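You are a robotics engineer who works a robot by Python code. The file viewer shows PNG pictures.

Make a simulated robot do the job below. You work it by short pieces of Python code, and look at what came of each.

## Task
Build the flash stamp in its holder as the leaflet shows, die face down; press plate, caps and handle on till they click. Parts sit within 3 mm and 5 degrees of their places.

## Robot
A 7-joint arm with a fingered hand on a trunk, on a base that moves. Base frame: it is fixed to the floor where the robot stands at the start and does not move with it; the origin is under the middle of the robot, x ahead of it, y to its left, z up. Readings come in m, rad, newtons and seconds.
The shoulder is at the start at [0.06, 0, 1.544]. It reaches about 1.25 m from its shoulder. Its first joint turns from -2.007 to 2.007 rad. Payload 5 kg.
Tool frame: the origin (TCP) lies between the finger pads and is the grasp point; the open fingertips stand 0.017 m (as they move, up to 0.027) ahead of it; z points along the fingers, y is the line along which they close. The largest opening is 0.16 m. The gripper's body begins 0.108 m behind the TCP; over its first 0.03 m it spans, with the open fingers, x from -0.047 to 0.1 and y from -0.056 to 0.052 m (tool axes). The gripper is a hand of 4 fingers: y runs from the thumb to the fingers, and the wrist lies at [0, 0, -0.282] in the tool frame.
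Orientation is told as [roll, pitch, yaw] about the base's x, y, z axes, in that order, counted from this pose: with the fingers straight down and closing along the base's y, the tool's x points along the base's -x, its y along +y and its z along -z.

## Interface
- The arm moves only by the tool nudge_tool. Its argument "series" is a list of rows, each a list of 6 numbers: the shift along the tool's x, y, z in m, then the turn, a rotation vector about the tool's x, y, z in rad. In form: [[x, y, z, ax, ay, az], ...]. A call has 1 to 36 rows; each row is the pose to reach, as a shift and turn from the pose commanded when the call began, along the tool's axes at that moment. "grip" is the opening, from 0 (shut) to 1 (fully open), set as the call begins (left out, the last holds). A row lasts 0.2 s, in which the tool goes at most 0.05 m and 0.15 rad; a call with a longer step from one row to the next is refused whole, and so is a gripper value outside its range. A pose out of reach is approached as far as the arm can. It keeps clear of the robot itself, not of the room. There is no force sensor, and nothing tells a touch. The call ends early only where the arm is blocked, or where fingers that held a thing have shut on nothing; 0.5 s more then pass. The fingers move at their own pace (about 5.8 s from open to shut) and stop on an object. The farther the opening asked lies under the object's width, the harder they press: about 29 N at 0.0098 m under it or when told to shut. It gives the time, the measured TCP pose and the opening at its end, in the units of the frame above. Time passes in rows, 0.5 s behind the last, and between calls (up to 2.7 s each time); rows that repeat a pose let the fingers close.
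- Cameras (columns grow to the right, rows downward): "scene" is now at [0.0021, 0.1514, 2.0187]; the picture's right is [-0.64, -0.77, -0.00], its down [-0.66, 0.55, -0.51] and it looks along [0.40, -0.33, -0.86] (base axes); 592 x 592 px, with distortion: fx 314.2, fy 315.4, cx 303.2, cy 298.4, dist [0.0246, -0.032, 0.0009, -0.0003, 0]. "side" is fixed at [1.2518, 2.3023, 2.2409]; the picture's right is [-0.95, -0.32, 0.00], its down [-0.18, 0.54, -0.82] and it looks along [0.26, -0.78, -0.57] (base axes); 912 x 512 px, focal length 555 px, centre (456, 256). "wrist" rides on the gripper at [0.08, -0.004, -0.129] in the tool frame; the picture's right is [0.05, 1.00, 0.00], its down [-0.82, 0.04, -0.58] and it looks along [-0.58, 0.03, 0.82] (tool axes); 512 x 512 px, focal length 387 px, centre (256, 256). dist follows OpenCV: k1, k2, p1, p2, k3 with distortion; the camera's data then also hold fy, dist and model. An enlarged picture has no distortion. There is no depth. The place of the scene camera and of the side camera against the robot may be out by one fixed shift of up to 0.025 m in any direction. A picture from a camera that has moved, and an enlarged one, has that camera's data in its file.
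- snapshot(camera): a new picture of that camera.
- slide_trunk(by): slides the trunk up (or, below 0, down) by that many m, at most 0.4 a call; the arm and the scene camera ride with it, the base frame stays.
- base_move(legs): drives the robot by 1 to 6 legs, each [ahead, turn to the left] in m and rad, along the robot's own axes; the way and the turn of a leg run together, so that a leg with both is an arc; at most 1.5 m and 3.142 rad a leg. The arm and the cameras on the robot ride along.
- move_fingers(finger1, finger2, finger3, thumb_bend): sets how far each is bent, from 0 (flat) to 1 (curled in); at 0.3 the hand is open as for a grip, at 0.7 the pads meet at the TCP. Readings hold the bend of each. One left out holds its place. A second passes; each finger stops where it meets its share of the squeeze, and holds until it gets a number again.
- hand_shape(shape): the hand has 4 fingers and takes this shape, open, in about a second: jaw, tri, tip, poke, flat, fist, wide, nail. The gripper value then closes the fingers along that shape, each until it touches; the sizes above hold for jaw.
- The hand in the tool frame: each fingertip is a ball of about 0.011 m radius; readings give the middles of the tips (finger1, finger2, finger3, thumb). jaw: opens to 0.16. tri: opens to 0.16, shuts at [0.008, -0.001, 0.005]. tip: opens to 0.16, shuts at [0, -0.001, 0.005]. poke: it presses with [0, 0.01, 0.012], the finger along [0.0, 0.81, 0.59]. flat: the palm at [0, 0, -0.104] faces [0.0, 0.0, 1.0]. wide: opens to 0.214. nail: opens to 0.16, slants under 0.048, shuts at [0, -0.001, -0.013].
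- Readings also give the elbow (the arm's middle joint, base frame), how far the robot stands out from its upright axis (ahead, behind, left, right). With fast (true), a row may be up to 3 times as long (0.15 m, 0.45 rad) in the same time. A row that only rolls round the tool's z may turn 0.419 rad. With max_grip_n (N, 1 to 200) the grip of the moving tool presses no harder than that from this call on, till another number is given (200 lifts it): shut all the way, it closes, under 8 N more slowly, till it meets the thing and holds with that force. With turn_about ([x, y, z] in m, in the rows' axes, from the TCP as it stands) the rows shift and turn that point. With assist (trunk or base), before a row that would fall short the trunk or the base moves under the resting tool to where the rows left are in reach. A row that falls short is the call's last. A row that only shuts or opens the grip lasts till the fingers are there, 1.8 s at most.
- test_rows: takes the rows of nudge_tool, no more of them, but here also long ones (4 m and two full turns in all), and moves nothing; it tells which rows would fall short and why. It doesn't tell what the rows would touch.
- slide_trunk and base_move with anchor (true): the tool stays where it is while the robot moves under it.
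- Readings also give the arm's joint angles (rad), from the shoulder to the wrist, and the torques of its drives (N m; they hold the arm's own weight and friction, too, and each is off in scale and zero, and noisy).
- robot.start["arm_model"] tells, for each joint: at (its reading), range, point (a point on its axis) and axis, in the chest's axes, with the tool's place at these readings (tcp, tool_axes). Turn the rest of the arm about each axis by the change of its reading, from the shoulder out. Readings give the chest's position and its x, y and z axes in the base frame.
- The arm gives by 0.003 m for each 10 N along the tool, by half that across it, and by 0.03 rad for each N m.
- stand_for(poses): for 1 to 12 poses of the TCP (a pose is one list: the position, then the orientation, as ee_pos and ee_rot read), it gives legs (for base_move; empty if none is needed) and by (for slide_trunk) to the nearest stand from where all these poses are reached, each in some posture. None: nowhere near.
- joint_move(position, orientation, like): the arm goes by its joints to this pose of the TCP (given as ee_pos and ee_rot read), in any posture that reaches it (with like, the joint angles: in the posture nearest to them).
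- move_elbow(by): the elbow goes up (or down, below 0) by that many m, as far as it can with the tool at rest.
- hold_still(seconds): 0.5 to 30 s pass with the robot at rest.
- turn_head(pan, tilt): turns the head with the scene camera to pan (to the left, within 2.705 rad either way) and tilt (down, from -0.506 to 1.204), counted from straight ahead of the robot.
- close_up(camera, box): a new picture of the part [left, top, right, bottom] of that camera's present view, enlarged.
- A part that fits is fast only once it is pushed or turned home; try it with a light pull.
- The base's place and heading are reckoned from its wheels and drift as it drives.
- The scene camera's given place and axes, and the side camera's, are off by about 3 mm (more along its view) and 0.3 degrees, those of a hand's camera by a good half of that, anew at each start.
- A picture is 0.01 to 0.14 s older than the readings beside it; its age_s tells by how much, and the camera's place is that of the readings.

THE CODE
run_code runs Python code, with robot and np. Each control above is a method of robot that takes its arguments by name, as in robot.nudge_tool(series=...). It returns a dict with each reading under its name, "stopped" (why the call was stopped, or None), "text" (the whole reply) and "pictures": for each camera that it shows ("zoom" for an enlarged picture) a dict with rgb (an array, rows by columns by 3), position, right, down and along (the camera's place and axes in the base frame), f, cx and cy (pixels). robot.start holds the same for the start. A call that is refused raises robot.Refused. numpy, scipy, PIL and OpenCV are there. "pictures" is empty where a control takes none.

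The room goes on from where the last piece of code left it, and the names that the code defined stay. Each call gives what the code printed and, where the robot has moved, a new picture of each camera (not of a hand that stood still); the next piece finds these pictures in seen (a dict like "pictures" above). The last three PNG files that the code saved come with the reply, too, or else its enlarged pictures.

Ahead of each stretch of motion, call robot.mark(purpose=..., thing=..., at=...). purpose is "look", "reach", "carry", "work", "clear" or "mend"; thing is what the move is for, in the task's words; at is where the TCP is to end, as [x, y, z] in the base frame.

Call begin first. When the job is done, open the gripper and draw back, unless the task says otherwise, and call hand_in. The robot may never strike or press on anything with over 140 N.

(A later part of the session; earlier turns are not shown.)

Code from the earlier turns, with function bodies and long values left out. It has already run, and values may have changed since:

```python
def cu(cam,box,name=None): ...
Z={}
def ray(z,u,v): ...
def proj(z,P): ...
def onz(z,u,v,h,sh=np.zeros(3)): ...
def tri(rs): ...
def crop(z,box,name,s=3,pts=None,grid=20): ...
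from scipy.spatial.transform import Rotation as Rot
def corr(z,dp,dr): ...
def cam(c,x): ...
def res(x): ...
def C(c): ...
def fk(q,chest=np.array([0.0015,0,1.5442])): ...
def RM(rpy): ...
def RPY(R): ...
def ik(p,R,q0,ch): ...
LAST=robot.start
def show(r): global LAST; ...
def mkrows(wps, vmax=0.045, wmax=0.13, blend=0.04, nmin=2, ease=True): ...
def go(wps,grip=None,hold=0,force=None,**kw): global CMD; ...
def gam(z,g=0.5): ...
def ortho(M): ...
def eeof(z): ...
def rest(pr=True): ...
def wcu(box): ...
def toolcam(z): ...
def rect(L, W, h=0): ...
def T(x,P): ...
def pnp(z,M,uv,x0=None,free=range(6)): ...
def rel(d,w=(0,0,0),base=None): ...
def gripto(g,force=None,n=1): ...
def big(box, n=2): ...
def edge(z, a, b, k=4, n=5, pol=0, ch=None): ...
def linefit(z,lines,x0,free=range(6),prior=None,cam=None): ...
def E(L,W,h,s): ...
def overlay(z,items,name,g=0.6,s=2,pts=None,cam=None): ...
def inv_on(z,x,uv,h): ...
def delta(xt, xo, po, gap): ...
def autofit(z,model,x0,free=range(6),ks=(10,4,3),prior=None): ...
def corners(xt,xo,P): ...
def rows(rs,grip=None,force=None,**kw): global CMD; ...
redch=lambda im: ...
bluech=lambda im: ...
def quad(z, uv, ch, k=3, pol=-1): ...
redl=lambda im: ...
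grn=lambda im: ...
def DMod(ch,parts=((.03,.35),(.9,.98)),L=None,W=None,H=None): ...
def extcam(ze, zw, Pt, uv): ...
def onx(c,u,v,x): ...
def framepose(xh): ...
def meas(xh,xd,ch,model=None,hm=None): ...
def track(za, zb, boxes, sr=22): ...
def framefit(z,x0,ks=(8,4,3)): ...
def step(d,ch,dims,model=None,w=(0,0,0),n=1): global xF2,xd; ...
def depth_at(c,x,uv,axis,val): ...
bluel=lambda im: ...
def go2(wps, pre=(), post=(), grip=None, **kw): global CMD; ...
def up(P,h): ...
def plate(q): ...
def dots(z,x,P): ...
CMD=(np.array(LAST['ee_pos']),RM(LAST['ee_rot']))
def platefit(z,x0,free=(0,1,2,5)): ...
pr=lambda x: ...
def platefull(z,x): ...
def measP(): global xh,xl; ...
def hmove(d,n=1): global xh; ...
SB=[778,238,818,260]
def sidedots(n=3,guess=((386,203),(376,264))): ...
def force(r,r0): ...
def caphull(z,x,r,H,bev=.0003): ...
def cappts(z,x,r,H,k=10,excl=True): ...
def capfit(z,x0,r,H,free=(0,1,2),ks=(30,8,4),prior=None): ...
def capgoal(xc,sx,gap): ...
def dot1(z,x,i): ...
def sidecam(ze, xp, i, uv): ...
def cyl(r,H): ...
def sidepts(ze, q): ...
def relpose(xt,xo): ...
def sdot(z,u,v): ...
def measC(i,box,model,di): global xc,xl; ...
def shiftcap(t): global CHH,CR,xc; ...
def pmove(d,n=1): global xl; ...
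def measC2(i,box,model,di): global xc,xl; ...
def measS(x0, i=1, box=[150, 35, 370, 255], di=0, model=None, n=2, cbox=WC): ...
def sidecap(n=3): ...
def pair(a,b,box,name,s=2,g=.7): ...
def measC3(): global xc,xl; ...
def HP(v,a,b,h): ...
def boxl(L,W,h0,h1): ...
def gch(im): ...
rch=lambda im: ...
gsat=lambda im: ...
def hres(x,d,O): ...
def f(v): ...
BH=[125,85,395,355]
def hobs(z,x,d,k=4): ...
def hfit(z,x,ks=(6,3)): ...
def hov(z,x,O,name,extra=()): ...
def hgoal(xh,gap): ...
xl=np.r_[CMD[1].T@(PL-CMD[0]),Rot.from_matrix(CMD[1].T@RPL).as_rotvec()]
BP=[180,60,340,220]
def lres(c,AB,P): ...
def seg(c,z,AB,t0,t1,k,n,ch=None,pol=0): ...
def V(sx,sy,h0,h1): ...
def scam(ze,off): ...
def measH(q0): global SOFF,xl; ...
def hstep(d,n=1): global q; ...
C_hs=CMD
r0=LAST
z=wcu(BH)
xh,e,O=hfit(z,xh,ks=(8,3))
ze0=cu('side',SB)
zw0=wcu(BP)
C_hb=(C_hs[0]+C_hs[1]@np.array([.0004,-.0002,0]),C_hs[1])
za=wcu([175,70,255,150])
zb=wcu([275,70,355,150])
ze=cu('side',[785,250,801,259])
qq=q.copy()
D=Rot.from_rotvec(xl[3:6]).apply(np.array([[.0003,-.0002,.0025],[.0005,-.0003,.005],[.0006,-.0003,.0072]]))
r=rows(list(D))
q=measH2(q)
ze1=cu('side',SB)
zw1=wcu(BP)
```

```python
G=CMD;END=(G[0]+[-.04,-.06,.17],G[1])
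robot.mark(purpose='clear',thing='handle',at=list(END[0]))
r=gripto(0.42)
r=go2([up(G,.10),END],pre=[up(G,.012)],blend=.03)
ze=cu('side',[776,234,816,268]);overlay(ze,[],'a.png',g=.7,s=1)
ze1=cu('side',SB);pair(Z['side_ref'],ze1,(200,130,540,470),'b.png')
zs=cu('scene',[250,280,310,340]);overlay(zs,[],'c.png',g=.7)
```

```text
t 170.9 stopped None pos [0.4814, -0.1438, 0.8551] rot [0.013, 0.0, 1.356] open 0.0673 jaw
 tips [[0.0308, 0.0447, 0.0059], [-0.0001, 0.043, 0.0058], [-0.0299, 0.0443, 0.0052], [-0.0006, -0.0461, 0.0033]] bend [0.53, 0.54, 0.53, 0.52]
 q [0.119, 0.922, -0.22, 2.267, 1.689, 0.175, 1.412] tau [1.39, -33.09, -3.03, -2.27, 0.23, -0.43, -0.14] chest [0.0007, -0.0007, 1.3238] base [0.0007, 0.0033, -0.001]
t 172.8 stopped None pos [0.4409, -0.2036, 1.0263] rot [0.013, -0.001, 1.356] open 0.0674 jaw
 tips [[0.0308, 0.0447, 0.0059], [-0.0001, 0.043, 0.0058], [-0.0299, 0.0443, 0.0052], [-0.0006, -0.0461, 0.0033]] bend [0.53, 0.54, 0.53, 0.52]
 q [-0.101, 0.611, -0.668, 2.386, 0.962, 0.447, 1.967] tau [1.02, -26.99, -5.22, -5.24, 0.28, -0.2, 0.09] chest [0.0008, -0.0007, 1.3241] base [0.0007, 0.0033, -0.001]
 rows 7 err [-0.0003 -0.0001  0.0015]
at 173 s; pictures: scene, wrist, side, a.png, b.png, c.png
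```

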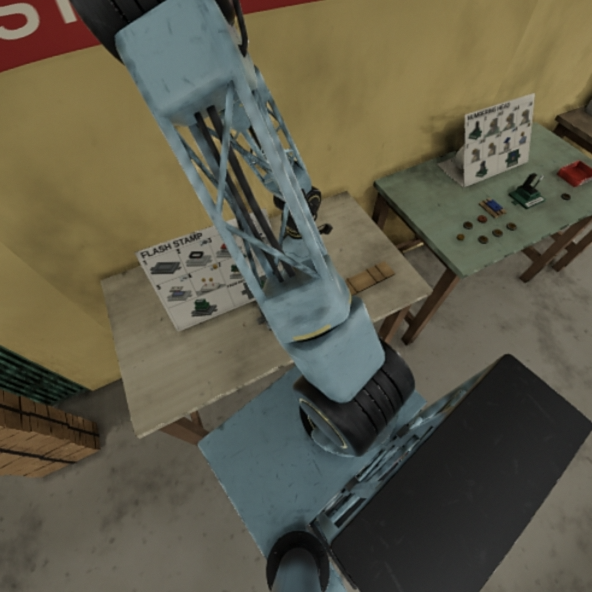

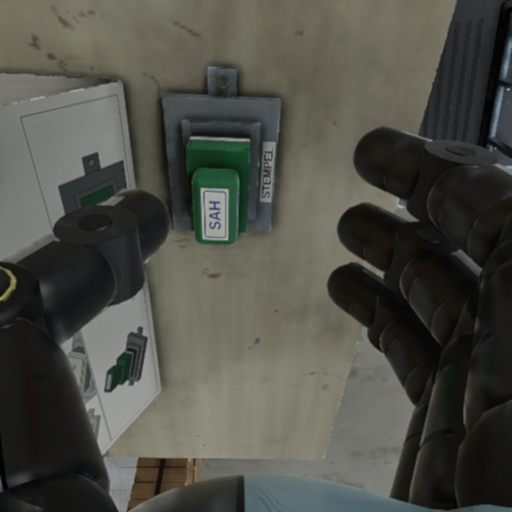

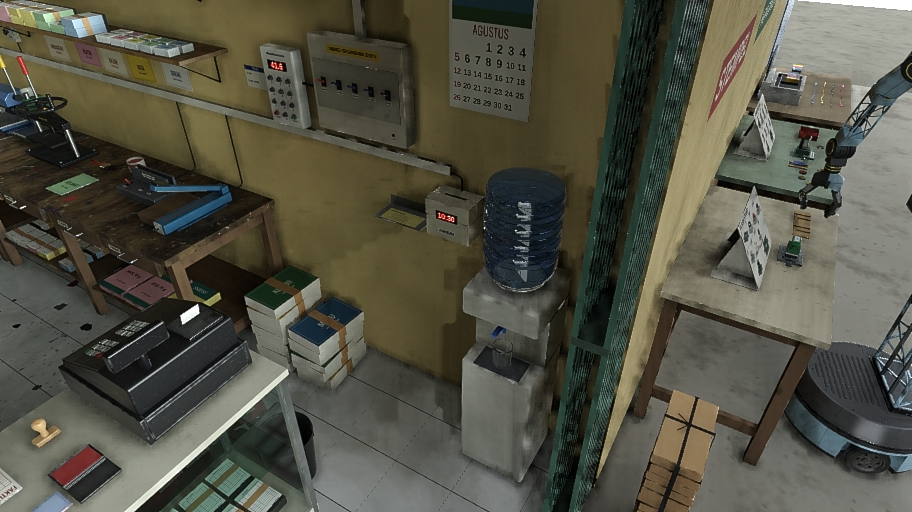

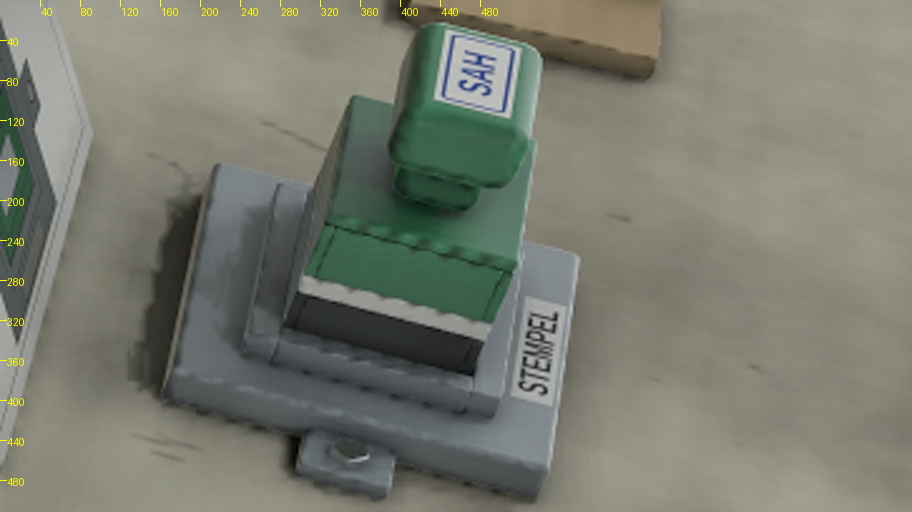

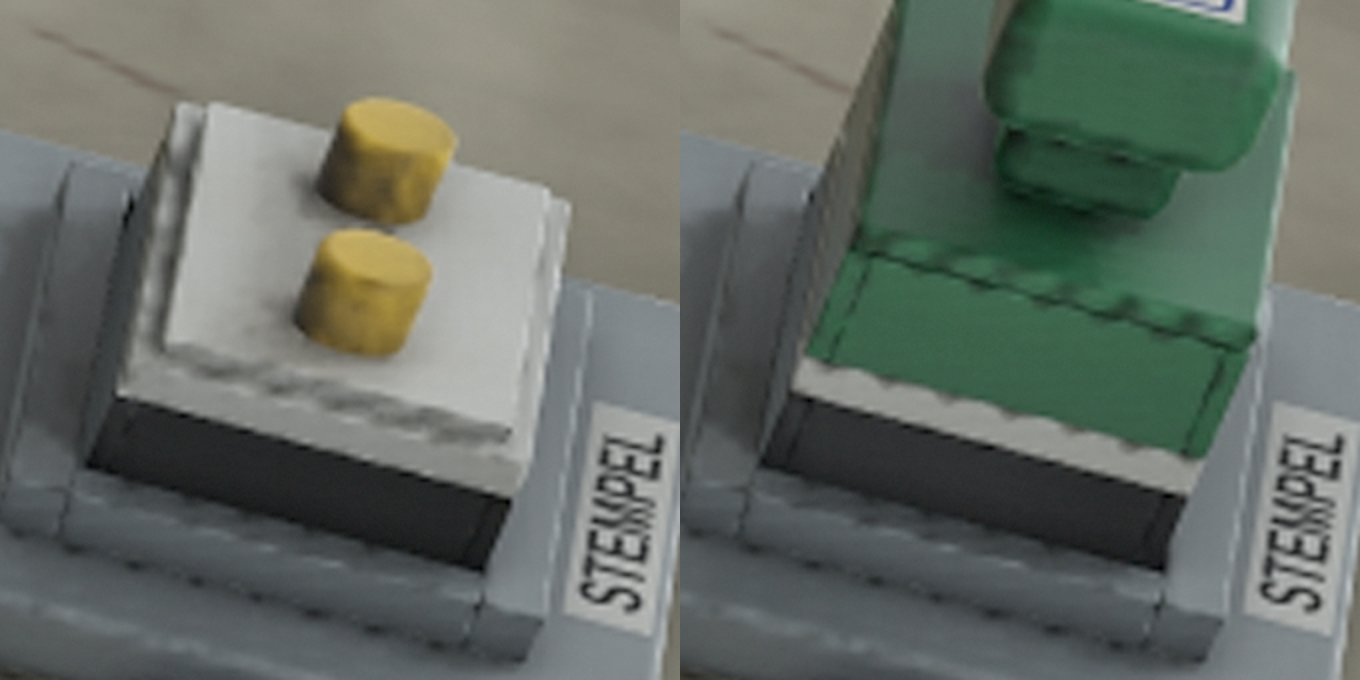

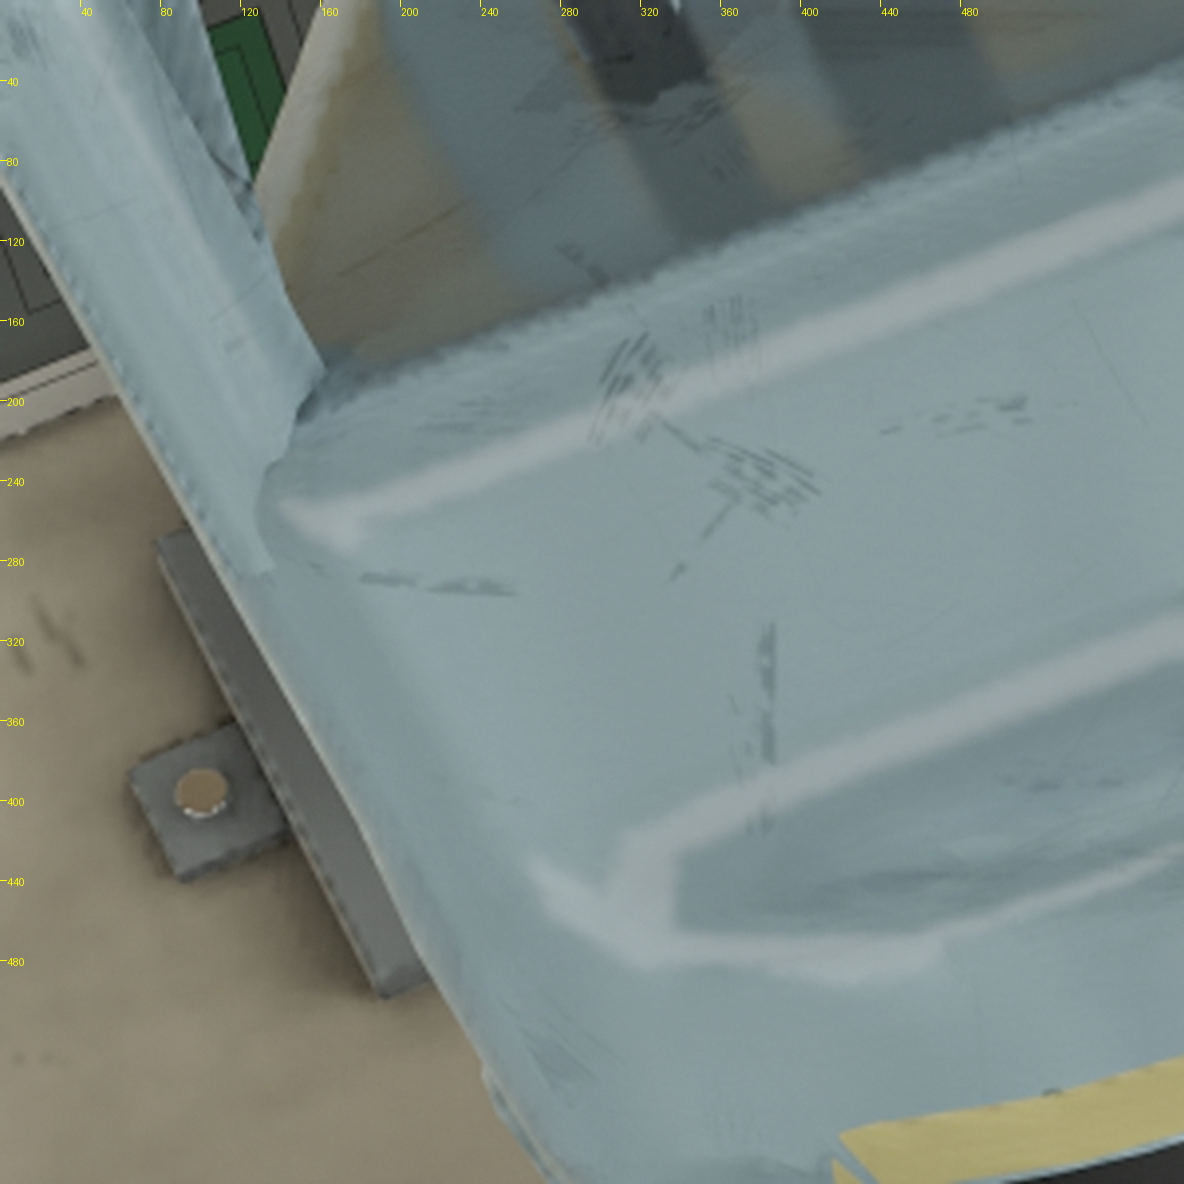

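```python
z=wcu([140,95,300,255]);overlay(z,[],'a.png',g=.7)
s1=robot.snapshot(camera='side')['pictures']['side'];s0=robot.start['pictures']['side']
pair(s0,s1,(660,80,850,350),'b.png',s=3,g=.9)
```

```text
at 173 s; pictures: a.png, b.png
```

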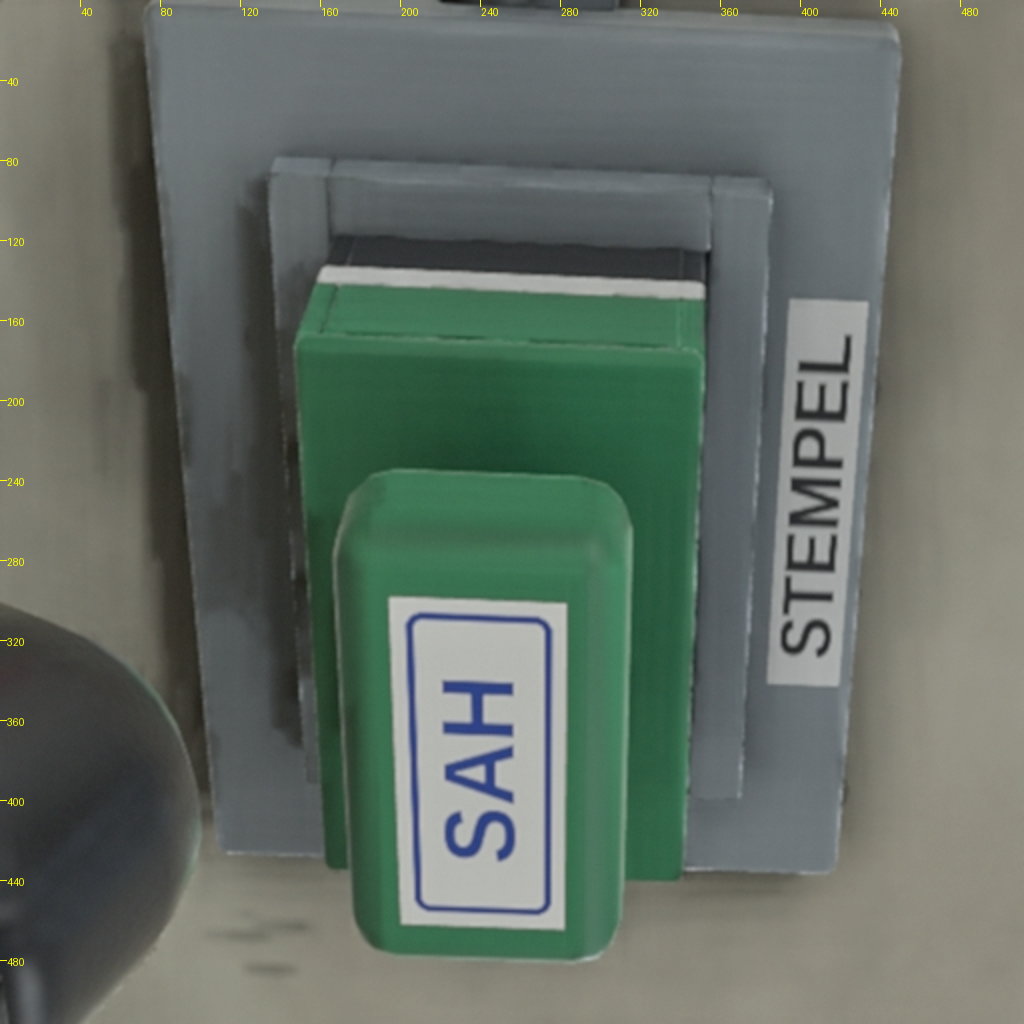

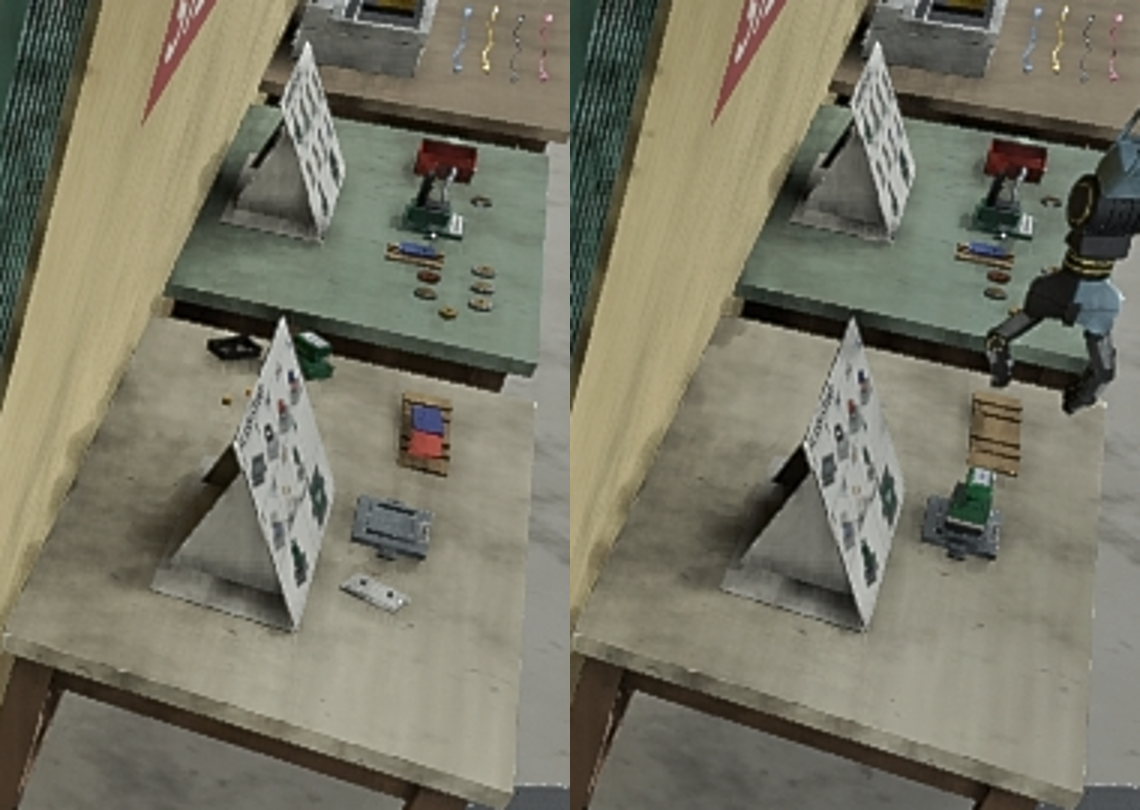

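Request:
hand_in()

```text
Handed in.
```

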